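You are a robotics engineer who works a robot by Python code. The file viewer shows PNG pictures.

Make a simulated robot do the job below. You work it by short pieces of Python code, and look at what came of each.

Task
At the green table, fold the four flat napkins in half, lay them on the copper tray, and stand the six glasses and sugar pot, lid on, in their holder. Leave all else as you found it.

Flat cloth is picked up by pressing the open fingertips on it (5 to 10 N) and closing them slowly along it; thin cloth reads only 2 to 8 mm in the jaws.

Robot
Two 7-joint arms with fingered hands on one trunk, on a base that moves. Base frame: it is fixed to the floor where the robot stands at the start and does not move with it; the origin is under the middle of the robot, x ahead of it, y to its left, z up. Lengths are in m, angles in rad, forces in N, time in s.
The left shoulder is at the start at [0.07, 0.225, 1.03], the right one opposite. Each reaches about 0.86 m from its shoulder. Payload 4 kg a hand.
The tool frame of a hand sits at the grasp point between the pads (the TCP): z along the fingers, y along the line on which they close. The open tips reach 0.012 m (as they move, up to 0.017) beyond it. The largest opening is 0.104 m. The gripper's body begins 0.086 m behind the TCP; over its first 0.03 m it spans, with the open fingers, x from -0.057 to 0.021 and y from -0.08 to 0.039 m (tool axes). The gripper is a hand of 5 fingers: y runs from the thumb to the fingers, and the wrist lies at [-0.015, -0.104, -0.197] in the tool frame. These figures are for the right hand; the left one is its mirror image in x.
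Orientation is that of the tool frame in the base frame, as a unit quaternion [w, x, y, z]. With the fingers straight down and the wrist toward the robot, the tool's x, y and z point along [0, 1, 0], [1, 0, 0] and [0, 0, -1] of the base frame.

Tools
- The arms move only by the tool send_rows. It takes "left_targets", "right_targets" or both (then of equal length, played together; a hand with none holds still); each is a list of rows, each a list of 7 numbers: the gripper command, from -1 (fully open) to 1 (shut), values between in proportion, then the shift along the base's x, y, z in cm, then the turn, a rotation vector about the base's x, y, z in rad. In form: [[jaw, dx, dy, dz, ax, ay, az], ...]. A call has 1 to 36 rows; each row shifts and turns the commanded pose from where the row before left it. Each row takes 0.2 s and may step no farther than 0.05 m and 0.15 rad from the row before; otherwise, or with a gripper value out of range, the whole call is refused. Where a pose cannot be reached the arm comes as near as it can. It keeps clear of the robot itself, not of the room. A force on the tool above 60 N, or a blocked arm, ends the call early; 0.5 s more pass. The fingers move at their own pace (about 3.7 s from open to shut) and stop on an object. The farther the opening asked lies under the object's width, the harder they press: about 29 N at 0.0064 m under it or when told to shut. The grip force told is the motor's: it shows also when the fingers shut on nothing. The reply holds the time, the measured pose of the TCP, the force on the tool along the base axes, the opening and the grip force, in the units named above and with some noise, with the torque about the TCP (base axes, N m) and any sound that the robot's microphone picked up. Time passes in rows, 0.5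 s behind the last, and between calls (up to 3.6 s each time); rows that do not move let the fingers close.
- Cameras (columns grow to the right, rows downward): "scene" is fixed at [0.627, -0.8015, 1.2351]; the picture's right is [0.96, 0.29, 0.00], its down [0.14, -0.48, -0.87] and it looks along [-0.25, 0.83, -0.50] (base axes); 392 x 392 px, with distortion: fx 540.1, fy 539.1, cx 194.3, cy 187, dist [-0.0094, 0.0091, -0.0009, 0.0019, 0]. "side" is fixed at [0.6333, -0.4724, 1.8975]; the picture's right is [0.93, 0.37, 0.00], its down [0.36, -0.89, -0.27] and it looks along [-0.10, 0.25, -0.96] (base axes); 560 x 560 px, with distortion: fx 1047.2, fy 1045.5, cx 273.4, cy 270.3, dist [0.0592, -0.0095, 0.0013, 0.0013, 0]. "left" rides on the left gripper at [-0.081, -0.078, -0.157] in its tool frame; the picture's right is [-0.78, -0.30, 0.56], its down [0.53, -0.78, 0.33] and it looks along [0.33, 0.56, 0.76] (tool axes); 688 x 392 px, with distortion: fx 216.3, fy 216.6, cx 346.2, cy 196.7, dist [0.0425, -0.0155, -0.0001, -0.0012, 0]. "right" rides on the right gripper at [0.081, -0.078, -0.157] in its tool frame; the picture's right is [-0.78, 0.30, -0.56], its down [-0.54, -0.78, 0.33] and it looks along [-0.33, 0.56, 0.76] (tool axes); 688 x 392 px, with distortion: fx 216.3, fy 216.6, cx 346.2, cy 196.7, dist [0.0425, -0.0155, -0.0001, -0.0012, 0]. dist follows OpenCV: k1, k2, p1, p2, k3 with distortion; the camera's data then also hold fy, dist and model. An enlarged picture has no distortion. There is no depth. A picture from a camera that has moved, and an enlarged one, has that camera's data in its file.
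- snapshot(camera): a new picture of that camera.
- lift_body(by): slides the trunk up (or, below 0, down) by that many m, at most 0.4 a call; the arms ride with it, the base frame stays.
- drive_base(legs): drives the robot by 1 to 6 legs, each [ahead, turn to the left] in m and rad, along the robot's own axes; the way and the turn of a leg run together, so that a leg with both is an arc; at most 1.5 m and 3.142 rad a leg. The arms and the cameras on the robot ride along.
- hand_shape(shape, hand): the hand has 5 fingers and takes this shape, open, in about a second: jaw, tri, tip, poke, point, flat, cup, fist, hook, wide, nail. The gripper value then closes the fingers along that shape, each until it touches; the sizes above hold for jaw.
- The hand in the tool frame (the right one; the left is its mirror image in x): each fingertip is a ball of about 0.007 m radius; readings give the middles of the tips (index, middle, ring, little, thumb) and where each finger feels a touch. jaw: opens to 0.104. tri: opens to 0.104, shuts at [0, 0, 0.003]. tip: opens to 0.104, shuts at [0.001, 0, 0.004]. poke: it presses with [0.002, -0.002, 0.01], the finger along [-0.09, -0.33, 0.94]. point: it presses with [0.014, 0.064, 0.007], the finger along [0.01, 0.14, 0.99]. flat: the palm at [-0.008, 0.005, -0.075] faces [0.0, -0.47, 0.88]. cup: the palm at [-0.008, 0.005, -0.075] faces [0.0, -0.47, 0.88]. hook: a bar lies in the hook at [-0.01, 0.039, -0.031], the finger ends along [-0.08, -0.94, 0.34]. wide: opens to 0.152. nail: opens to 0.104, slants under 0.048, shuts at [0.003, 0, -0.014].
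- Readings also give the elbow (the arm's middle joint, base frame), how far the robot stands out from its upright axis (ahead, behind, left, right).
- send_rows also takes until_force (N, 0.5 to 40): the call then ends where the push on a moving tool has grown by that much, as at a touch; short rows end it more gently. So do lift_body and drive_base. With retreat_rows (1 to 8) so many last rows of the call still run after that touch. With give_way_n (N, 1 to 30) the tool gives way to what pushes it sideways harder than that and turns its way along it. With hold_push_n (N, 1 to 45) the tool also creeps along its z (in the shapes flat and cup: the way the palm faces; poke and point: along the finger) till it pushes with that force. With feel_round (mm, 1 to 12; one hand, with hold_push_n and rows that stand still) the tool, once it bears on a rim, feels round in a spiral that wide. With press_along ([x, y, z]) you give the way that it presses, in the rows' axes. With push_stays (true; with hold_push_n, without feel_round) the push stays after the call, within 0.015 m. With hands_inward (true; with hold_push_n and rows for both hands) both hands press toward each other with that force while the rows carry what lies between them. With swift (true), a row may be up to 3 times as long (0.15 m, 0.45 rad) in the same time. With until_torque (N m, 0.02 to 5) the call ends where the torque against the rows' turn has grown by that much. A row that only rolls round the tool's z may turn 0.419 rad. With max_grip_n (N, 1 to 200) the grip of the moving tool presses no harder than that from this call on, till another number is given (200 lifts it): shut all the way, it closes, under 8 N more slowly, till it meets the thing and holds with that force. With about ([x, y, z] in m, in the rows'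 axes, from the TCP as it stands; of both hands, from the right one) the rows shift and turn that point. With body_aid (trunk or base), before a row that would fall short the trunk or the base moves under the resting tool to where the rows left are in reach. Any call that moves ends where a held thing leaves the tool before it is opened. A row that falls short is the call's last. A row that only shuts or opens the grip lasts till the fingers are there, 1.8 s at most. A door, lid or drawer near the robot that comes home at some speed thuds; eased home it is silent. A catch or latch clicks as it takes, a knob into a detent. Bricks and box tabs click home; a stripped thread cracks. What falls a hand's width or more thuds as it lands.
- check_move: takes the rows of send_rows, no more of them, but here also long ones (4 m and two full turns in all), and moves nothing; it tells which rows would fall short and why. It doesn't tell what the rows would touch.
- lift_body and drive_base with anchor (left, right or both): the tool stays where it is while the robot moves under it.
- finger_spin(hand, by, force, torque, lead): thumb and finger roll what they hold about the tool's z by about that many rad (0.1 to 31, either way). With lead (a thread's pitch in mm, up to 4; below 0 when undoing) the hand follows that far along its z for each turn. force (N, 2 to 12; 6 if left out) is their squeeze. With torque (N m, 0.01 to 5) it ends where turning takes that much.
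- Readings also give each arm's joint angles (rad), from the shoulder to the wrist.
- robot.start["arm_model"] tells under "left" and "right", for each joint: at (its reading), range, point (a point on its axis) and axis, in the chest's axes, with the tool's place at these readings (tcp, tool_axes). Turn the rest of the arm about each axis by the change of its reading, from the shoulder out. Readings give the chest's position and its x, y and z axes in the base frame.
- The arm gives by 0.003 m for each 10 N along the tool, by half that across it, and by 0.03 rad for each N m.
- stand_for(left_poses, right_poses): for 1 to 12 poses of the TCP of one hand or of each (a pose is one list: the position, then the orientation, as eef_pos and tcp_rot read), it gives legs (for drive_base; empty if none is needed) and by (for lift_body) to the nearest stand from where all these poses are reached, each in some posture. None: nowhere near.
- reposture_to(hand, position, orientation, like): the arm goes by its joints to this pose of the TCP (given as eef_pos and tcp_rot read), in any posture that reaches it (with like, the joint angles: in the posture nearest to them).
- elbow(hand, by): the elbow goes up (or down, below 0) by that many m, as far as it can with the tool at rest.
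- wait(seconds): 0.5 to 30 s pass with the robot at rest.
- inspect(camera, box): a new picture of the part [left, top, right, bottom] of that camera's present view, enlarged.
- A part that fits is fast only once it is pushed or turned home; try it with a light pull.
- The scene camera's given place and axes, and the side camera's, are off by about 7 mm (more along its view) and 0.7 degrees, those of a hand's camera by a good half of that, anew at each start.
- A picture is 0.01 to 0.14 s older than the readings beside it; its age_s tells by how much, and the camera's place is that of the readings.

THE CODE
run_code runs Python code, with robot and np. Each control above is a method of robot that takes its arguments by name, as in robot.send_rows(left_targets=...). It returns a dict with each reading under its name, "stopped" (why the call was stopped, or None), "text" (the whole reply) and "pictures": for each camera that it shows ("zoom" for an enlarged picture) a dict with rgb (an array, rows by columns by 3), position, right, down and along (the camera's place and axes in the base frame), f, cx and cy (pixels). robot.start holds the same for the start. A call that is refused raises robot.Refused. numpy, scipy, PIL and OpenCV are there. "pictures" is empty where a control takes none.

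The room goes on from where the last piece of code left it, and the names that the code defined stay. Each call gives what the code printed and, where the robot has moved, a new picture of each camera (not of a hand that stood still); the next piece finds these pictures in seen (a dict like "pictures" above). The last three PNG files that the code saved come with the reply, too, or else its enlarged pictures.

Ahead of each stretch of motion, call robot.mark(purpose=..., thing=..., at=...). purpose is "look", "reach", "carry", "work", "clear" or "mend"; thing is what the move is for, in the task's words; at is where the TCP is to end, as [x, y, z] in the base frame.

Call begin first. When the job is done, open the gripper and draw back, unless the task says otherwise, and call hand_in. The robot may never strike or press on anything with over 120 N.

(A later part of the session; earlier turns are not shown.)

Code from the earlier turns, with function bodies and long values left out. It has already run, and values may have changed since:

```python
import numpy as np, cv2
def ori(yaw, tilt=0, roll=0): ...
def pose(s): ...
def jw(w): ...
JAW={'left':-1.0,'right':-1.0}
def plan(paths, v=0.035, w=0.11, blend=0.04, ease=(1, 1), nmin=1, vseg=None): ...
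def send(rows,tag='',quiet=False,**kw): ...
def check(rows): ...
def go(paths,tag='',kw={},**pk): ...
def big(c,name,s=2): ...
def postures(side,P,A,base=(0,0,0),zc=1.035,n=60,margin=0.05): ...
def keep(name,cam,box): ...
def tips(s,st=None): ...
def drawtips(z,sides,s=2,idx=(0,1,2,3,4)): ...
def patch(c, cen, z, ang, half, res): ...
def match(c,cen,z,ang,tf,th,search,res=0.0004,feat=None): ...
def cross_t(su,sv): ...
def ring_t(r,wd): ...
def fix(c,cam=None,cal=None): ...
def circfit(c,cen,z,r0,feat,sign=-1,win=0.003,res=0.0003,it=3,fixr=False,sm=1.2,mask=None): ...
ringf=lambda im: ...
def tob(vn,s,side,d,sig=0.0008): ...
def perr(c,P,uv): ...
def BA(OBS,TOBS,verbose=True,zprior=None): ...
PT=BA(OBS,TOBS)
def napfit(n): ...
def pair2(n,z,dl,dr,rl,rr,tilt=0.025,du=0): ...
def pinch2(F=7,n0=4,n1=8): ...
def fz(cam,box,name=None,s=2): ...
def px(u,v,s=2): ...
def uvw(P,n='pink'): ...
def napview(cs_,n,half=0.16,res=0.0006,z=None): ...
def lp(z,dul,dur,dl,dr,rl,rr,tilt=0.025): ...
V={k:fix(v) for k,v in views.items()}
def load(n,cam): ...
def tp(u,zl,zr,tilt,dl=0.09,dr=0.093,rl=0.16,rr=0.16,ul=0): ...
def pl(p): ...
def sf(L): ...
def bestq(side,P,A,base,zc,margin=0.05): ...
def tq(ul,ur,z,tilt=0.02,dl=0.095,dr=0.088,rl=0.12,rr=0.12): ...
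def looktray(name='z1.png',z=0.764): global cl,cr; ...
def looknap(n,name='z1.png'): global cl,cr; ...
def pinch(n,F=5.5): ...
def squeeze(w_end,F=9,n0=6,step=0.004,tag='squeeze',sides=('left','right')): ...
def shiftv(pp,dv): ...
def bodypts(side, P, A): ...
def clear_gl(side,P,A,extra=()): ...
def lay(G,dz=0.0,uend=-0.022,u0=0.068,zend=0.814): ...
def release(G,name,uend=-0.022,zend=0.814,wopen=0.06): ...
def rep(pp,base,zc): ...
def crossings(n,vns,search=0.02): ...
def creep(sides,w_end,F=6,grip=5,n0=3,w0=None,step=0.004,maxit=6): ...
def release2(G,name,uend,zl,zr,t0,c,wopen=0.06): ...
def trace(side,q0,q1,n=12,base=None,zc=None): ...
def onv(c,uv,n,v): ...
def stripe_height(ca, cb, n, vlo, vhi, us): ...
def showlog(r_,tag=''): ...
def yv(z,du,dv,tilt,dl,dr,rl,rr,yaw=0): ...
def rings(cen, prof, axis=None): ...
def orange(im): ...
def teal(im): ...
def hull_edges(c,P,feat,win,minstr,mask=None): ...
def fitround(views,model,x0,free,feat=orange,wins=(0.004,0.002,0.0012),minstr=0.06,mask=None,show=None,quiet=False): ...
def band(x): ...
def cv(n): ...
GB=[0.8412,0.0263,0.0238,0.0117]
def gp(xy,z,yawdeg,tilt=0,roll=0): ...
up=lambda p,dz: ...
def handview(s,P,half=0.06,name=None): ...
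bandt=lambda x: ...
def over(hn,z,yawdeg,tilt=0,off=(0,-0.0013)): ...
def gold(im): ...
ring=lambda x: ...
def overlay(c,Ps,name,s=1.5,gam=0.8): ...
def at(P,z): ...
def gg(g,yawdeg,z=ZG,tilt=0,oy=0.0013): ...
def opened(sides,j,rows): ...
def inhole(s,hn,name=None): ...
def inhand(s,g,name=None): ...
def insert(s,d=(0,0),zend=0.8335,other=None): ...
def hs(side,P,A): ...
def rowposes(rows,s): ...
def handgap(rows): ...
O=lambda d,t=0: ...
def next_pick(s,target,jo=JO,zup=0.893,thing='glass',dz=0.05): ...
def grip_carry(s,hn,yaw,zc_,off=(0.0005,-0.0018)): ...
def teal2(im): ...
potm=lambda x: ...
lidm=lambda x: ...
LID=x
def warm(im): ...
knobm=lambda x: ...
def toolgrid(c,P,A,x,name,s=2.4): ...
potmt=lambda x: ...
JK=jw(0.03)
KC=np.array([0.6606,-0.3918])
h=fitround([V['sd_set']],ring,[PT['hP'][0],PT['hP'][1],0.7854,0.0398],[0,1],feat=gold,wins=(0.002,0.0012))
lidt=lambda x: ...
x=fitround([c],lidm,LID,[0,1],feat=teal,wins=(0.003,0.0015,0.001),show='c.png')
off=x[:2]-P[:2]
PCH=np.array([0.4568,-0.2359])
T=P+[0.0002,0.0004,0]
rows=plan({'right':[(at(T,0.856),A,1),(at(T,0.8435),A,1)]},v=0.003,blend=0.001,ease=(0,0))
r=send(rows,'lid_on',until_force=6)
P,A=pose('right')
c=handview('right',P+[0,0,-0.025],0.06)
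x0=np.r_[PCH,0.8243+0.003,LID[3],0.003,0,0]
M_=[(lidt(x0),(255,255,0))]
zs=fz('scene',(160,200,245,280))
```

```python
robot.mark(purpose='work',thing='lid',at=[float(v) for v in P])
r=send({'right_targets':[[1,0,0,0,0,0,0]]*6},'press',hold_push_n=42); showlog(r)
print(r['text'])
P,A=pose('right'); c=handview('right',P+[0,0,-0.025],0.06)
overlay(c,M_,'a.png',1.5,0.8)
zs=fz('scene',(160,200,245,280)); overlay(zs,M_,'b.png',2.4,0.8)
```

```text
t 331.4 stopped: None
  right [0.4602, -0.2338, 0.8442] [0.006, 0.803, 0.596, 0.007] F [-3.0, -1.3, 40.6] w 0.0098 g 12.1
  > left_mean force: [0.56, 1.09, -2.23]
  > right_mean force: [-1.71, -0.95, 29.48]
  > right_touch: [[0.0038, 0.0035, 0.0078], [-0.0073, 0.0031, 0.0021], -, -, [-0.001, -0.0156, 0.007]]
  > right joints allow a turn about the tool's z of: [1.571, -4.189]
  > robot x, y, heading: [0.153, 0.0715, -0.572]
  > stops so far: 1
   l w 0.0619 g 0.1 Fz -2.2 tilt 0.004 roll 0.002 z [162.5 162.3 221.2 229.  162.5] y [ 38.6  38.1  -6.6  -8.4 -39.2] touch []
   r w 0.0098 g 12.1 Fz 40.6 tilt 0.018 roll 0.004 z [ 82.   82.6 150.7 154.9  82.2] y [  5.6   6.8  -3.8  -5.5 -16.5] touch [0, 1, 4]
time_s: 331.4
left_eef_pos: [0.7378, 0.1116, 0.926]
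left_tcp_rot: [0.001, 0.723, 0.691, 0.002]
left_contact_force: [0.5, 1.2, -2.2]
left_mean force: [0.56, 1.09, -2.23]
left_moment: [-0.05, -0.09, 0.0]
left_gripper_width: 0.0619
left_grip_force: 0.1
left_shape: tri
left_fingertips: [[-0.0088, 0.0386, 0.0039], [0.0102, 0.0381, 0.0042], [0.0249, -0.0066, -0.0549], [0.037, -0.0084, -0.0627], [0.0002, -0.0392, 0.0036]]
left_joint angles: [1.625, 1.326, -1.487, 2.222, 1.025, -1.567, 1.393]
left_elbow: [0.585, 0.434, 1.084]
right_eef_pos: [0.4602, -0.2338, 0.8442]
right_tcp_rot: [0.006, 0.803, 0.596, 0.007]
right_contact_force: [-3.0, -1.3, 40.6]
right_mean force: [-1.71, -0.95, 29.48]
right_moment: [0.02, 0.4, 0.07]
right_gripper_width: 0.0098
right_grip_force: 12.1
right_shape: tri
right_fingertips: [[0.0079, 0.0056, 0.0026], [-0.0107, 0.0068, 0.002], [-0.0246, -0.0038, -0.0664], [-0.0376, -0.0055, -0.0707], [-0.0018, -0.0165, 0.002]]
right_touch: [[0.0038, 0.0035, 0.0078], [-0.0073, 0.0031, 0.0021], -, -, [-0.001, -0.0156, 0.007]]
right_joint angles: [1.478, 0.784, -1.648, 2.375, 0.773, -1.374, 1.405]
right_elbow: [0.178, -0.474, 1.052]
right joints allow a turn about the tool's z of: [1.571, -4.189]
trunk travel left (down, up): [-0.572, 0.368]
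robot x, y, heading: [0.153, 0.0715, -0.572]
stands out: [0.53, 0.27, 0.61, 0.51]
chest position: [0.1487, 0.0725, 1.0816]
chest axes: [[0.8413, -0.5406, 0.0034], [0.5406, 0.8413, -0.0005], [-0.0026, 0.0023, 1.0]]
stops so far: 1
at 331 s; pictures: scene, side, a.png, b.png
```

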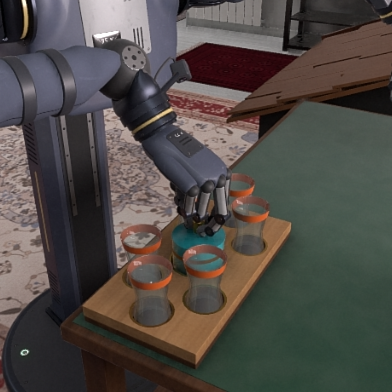

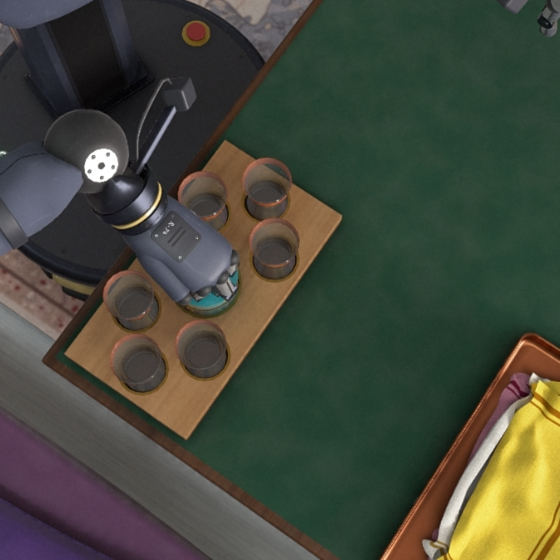

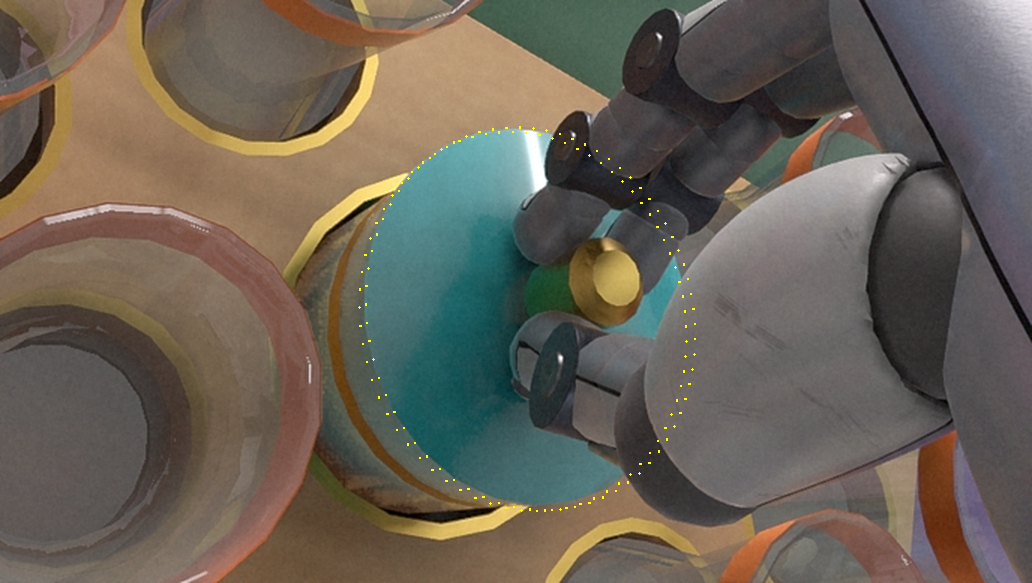

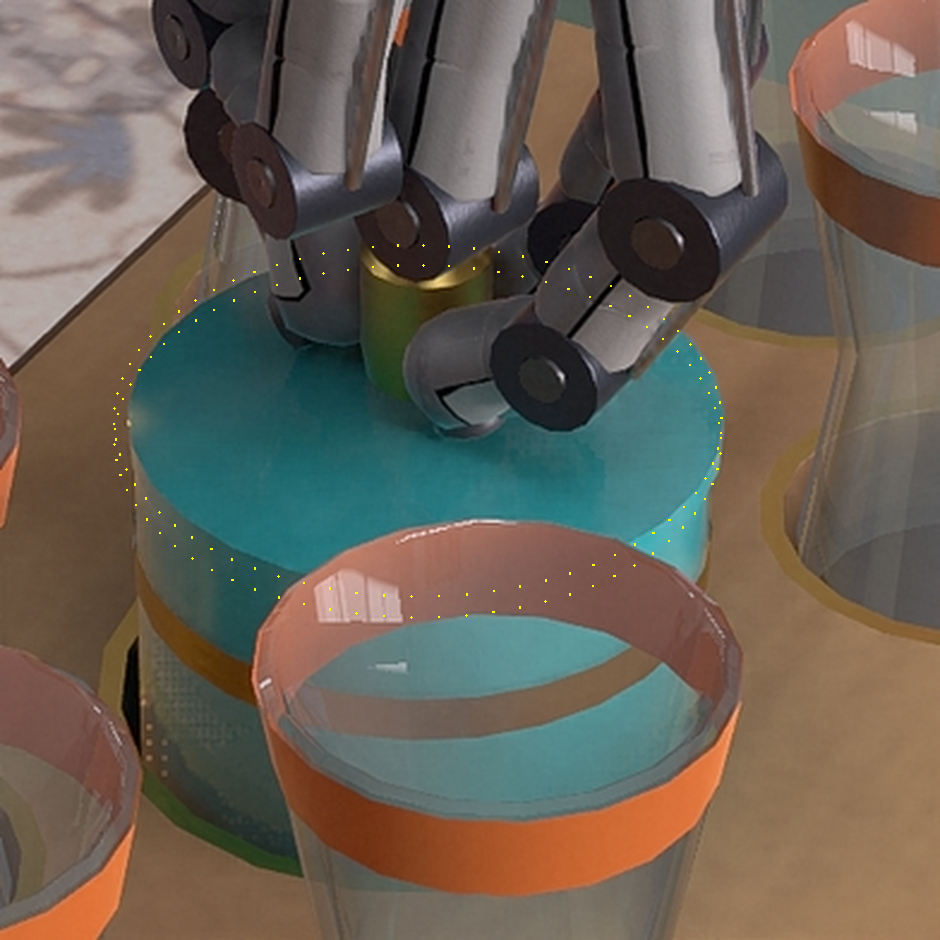

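```python
print(robot.check_move(right_targets=[[1,0,0,0,0,0,0]])['text']); print(tips('right'))
```

```text
every row is in reach
right fingertips at the last pose, as now bent (base frame): [[0.466, -0.229, 0.822], [0.462, -0.247, 0.823], [0.448, -0.258, 0.891], [0.442, -0.269, 0.896], [0.443, -0.232, 0.823]]
[[ 0.4679 -0.2279  0.8417]
 [ 0.4636 -0.246   0.8423]
 [ 0.4482 -0.2562  0.9104]
 [ 0.4427 -0.2681  0.9146]
 [ 0.4439 -0.2307  0.8419]]
at 331 s; pictures: scene, side
```

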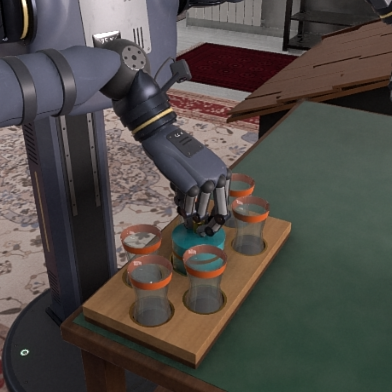

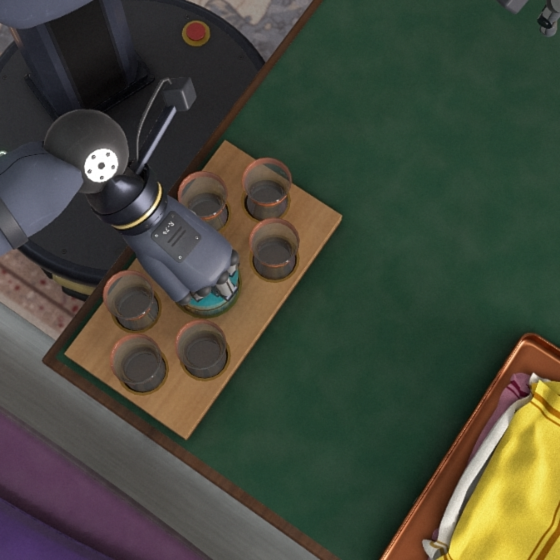

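```python
END=np.array([0.56,-0.40,0.985])
robot.mark(purpose='clear',thing='lid',at=[float(v) for v in END])
rows={'right_targets':[[1,0,0,0.6,0,0,0]]*3+[[1,0,0,0.05,0,0,0]]+[[JK,0,0,0.05,0,0,0]]*5}
r=send(rows,'ease_open'); showlog(r)
assert r['right_gripper_width']>0.025
P,A=pose('right'); Pl,Al=pose('left')
r=go({'right':[(at(P,0.905),A,jw(0.04)),(END,ori(np.radians(-15),0.1),-1)],'left':[(Pl,Al,JAW['left']),(Pl+[0,0,0.03],Al,-1)]},'clear',vseg=[0.016,0.028],blend=0.025)
zs=fz('scene',(95,150,305,375),'a.png',2.4); zd=fz('side',(50,130,360,450),'b.png',1.7)
```

```text
t 334.2 stopped: None
  right [0.4586, -0.2351, 0.8462] [-0.001, 0.803, 0.596, 0.0] F [-0.6, 1.2, 1.2] w 0.031 g 0.1
  > right joints allow a turn about the tool's z of: [1.571, -4.189]
  > robot x, y, heading: [0.153, 0.0715, -0.572]
  > stops so far: 1
   l w 0.0619 g 0.1 Fz -1.1 tilt 0.001 roll 0.004 z [161.7 161.5 220.6 228.4 161.9] y [ 38.6  38.1  -6.6  -8.4 -39.2] touch []
   r w 0.031 g 0.1 Fz 1.2 tilt -0.002 roll 0.001 z [ 82.7  82.9 141.5 149.   84.1] y [ 22.4  21.6  -6.3  -7.2 -22.5] touch []
t 337.2 stopped: None
  right [0.5606, -0.3998, 0.9848] [0.038, 0.792, 0.608, 0.03] F [-0.4, -0.2, 0.8] w 0.1015 g 0.1
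  left [0.7402, 0.1094, 0.9556] [-0.001, 0.723, 0.691, 0.002] F [-0.1, -0.5, -1.8] w 0.0984 g 0.0
  > left joints allow a turn about the tool's z of: [4.014, -1.92]
  > right joints allow a turn about the tool's z of: [2.967, -2.443]
  > robot x, y, heading: [0.153, 0.0715, -0.572]
  > stops so far: 1
  err right [ 0.6  0.2 -0.2] [0.002 0.003 0.001]
  err left [ 0.1 -0.5  0.3] [0. 0. 0.]
at 337 s; pictures: scene, right, left, side, a.png, b.png
```

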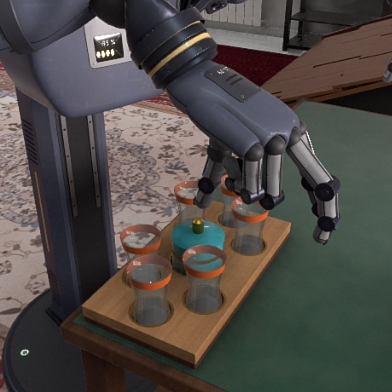

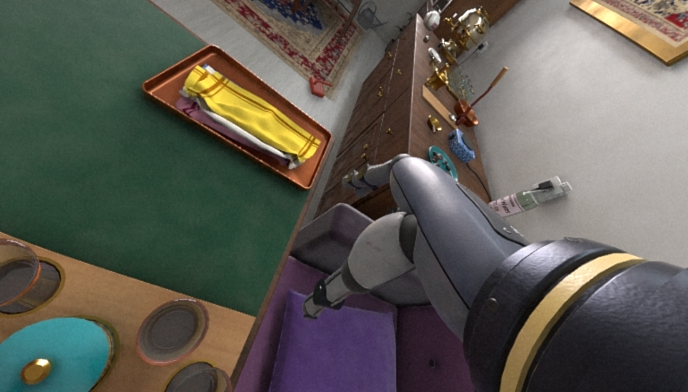

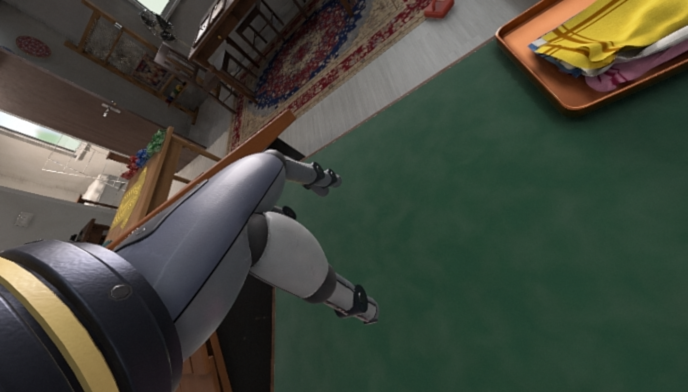

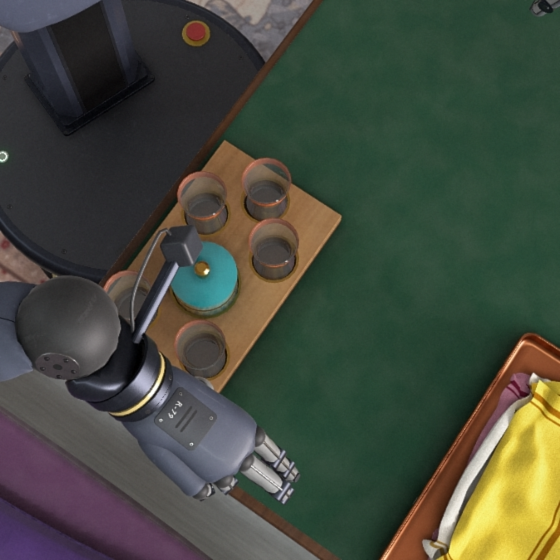

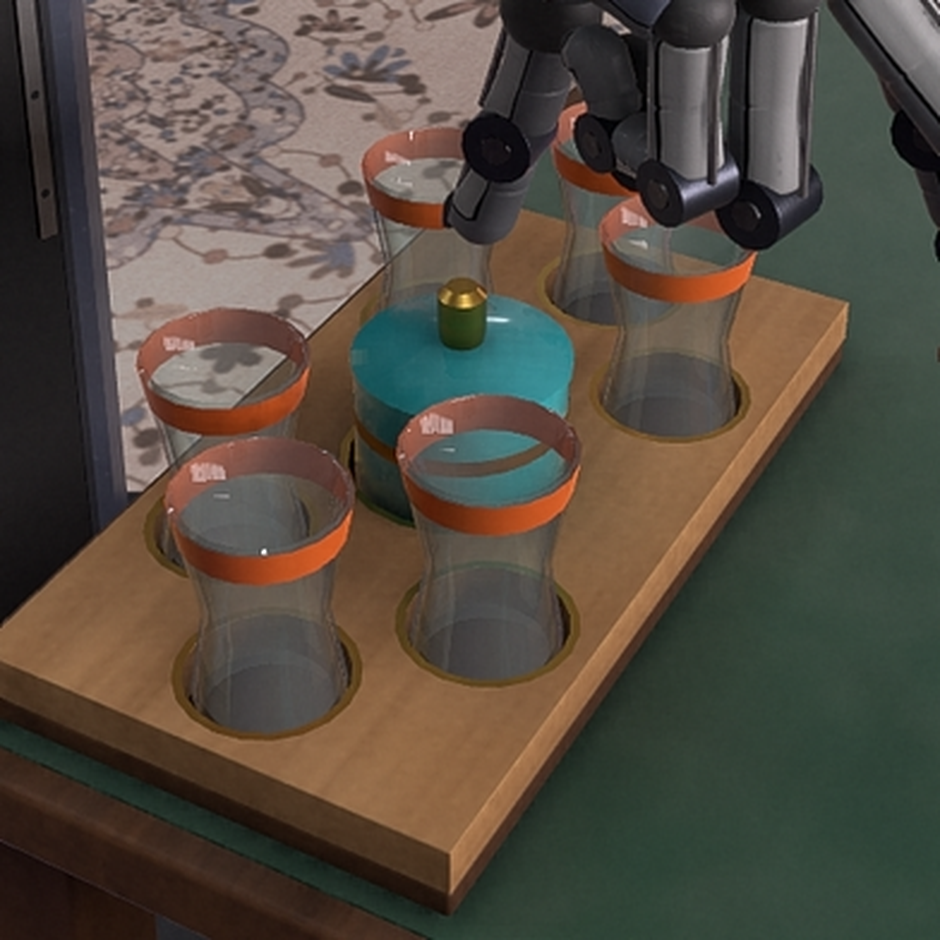

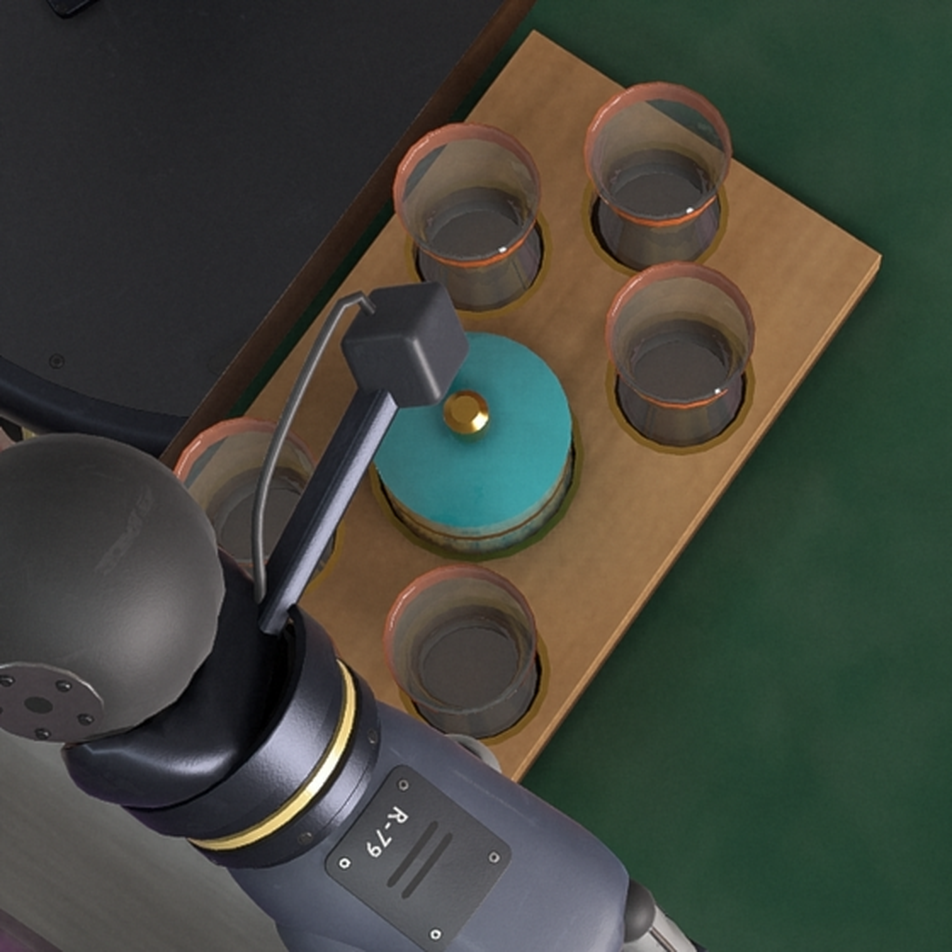

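```python
za=fz('right',(130,35,345,195),'a.png',1.7); zb=fz('left',(485,0,688,120),'b.png',1.6)
zs=fz('scene',(160,205,240,285)); overlay(zs,M_,'c.png',2.2,0.8)
P_=[np.r_[PT[h][:2],0.8517] for h in('hA','hB','hC','hD','hE','hF')]
for h,p in zip('ABCDEF',P_):
    x=fitround([fz('scene',(95,150,305,375)),zd],band,list(p)+GB[1:],[0,1,2],quiet=True); print(h,None if x is None else np.round((x[:3]-p)*1000,1))
```

```text
A [ 1.3  1.  -0.6]
B [-0.2  0.1 -0.8]
C [ 0.9 -0.5 -0.3]
D [-0.8 -0.1 -1.6]
E [-0.1  1.6 -2.3]
F [ 4.5 -8.2  6.8]
at 337 s; pictures: a.png, b.png, c.png
```

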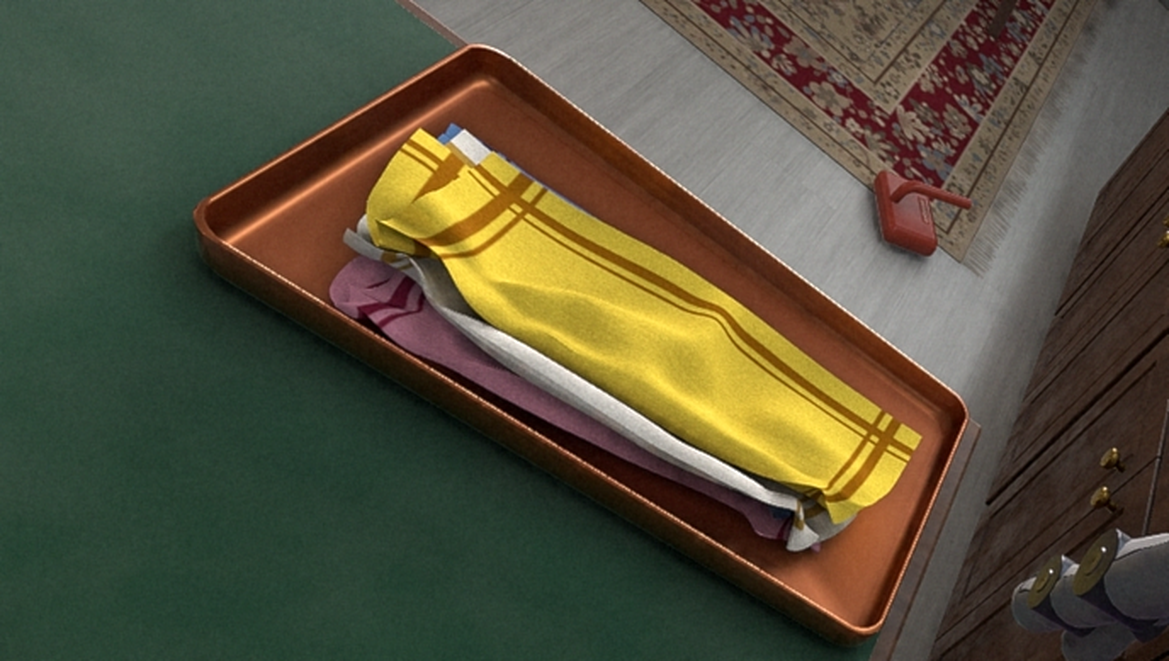

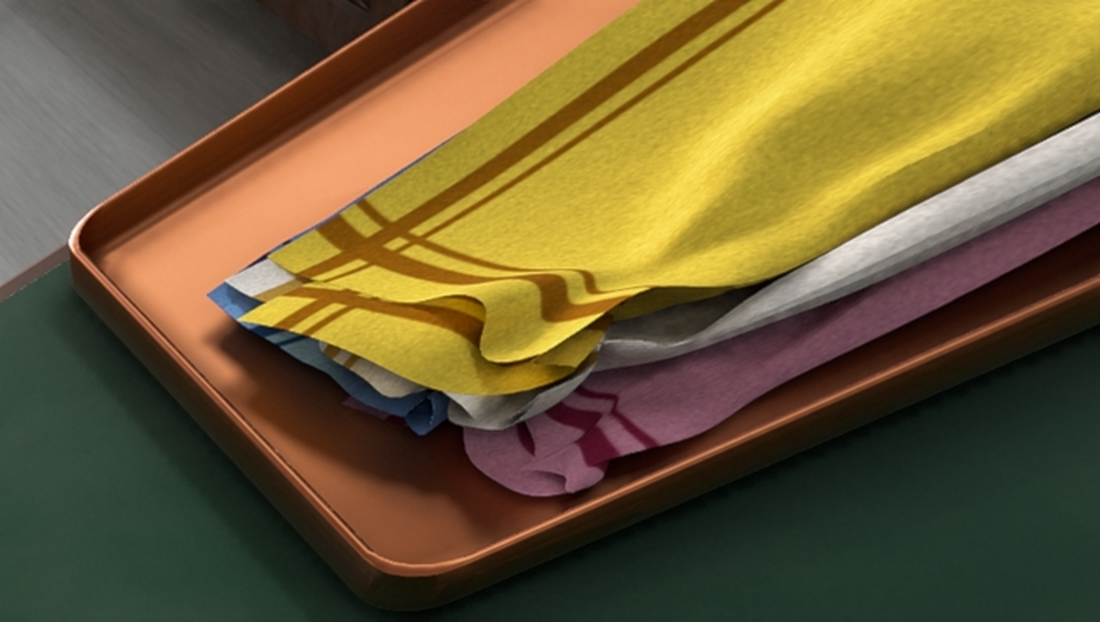

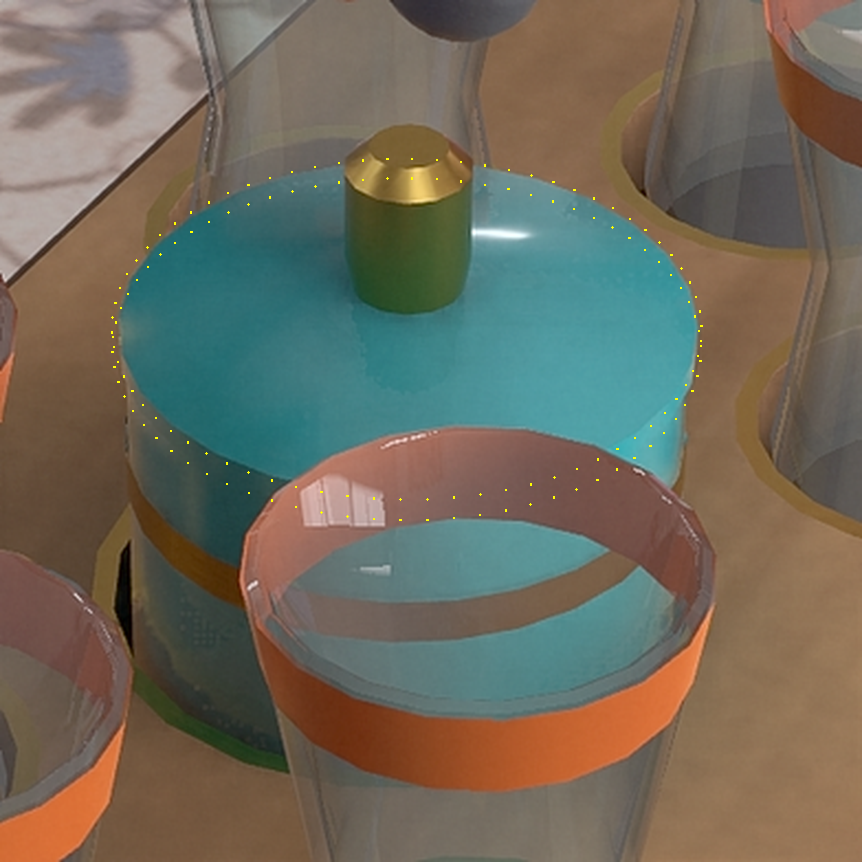

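```python
zr=fz('right',(120,290,250,392))
x=fitround([fz('scene',(115,245,190,335)),zr,V['sd_set']],band,list(P_[5])+GB[1:],[0,1,2],show='a.png'); print(np.round((x[:3]-P_[5])*1000,1))
```

```text
pts/inl [(67, 63), (22, 21), (10, 7)]
[ 0.8 -0.7 -0.6]
at 337 s; pictures: a.png
```

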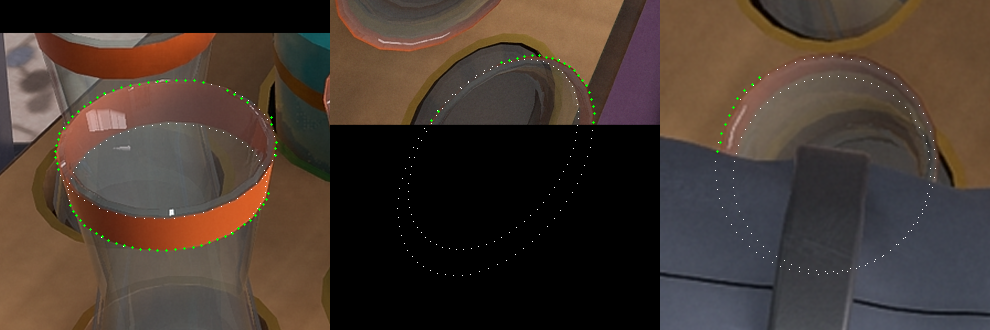

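Request:
hand_in()

```text
Handed in.
```

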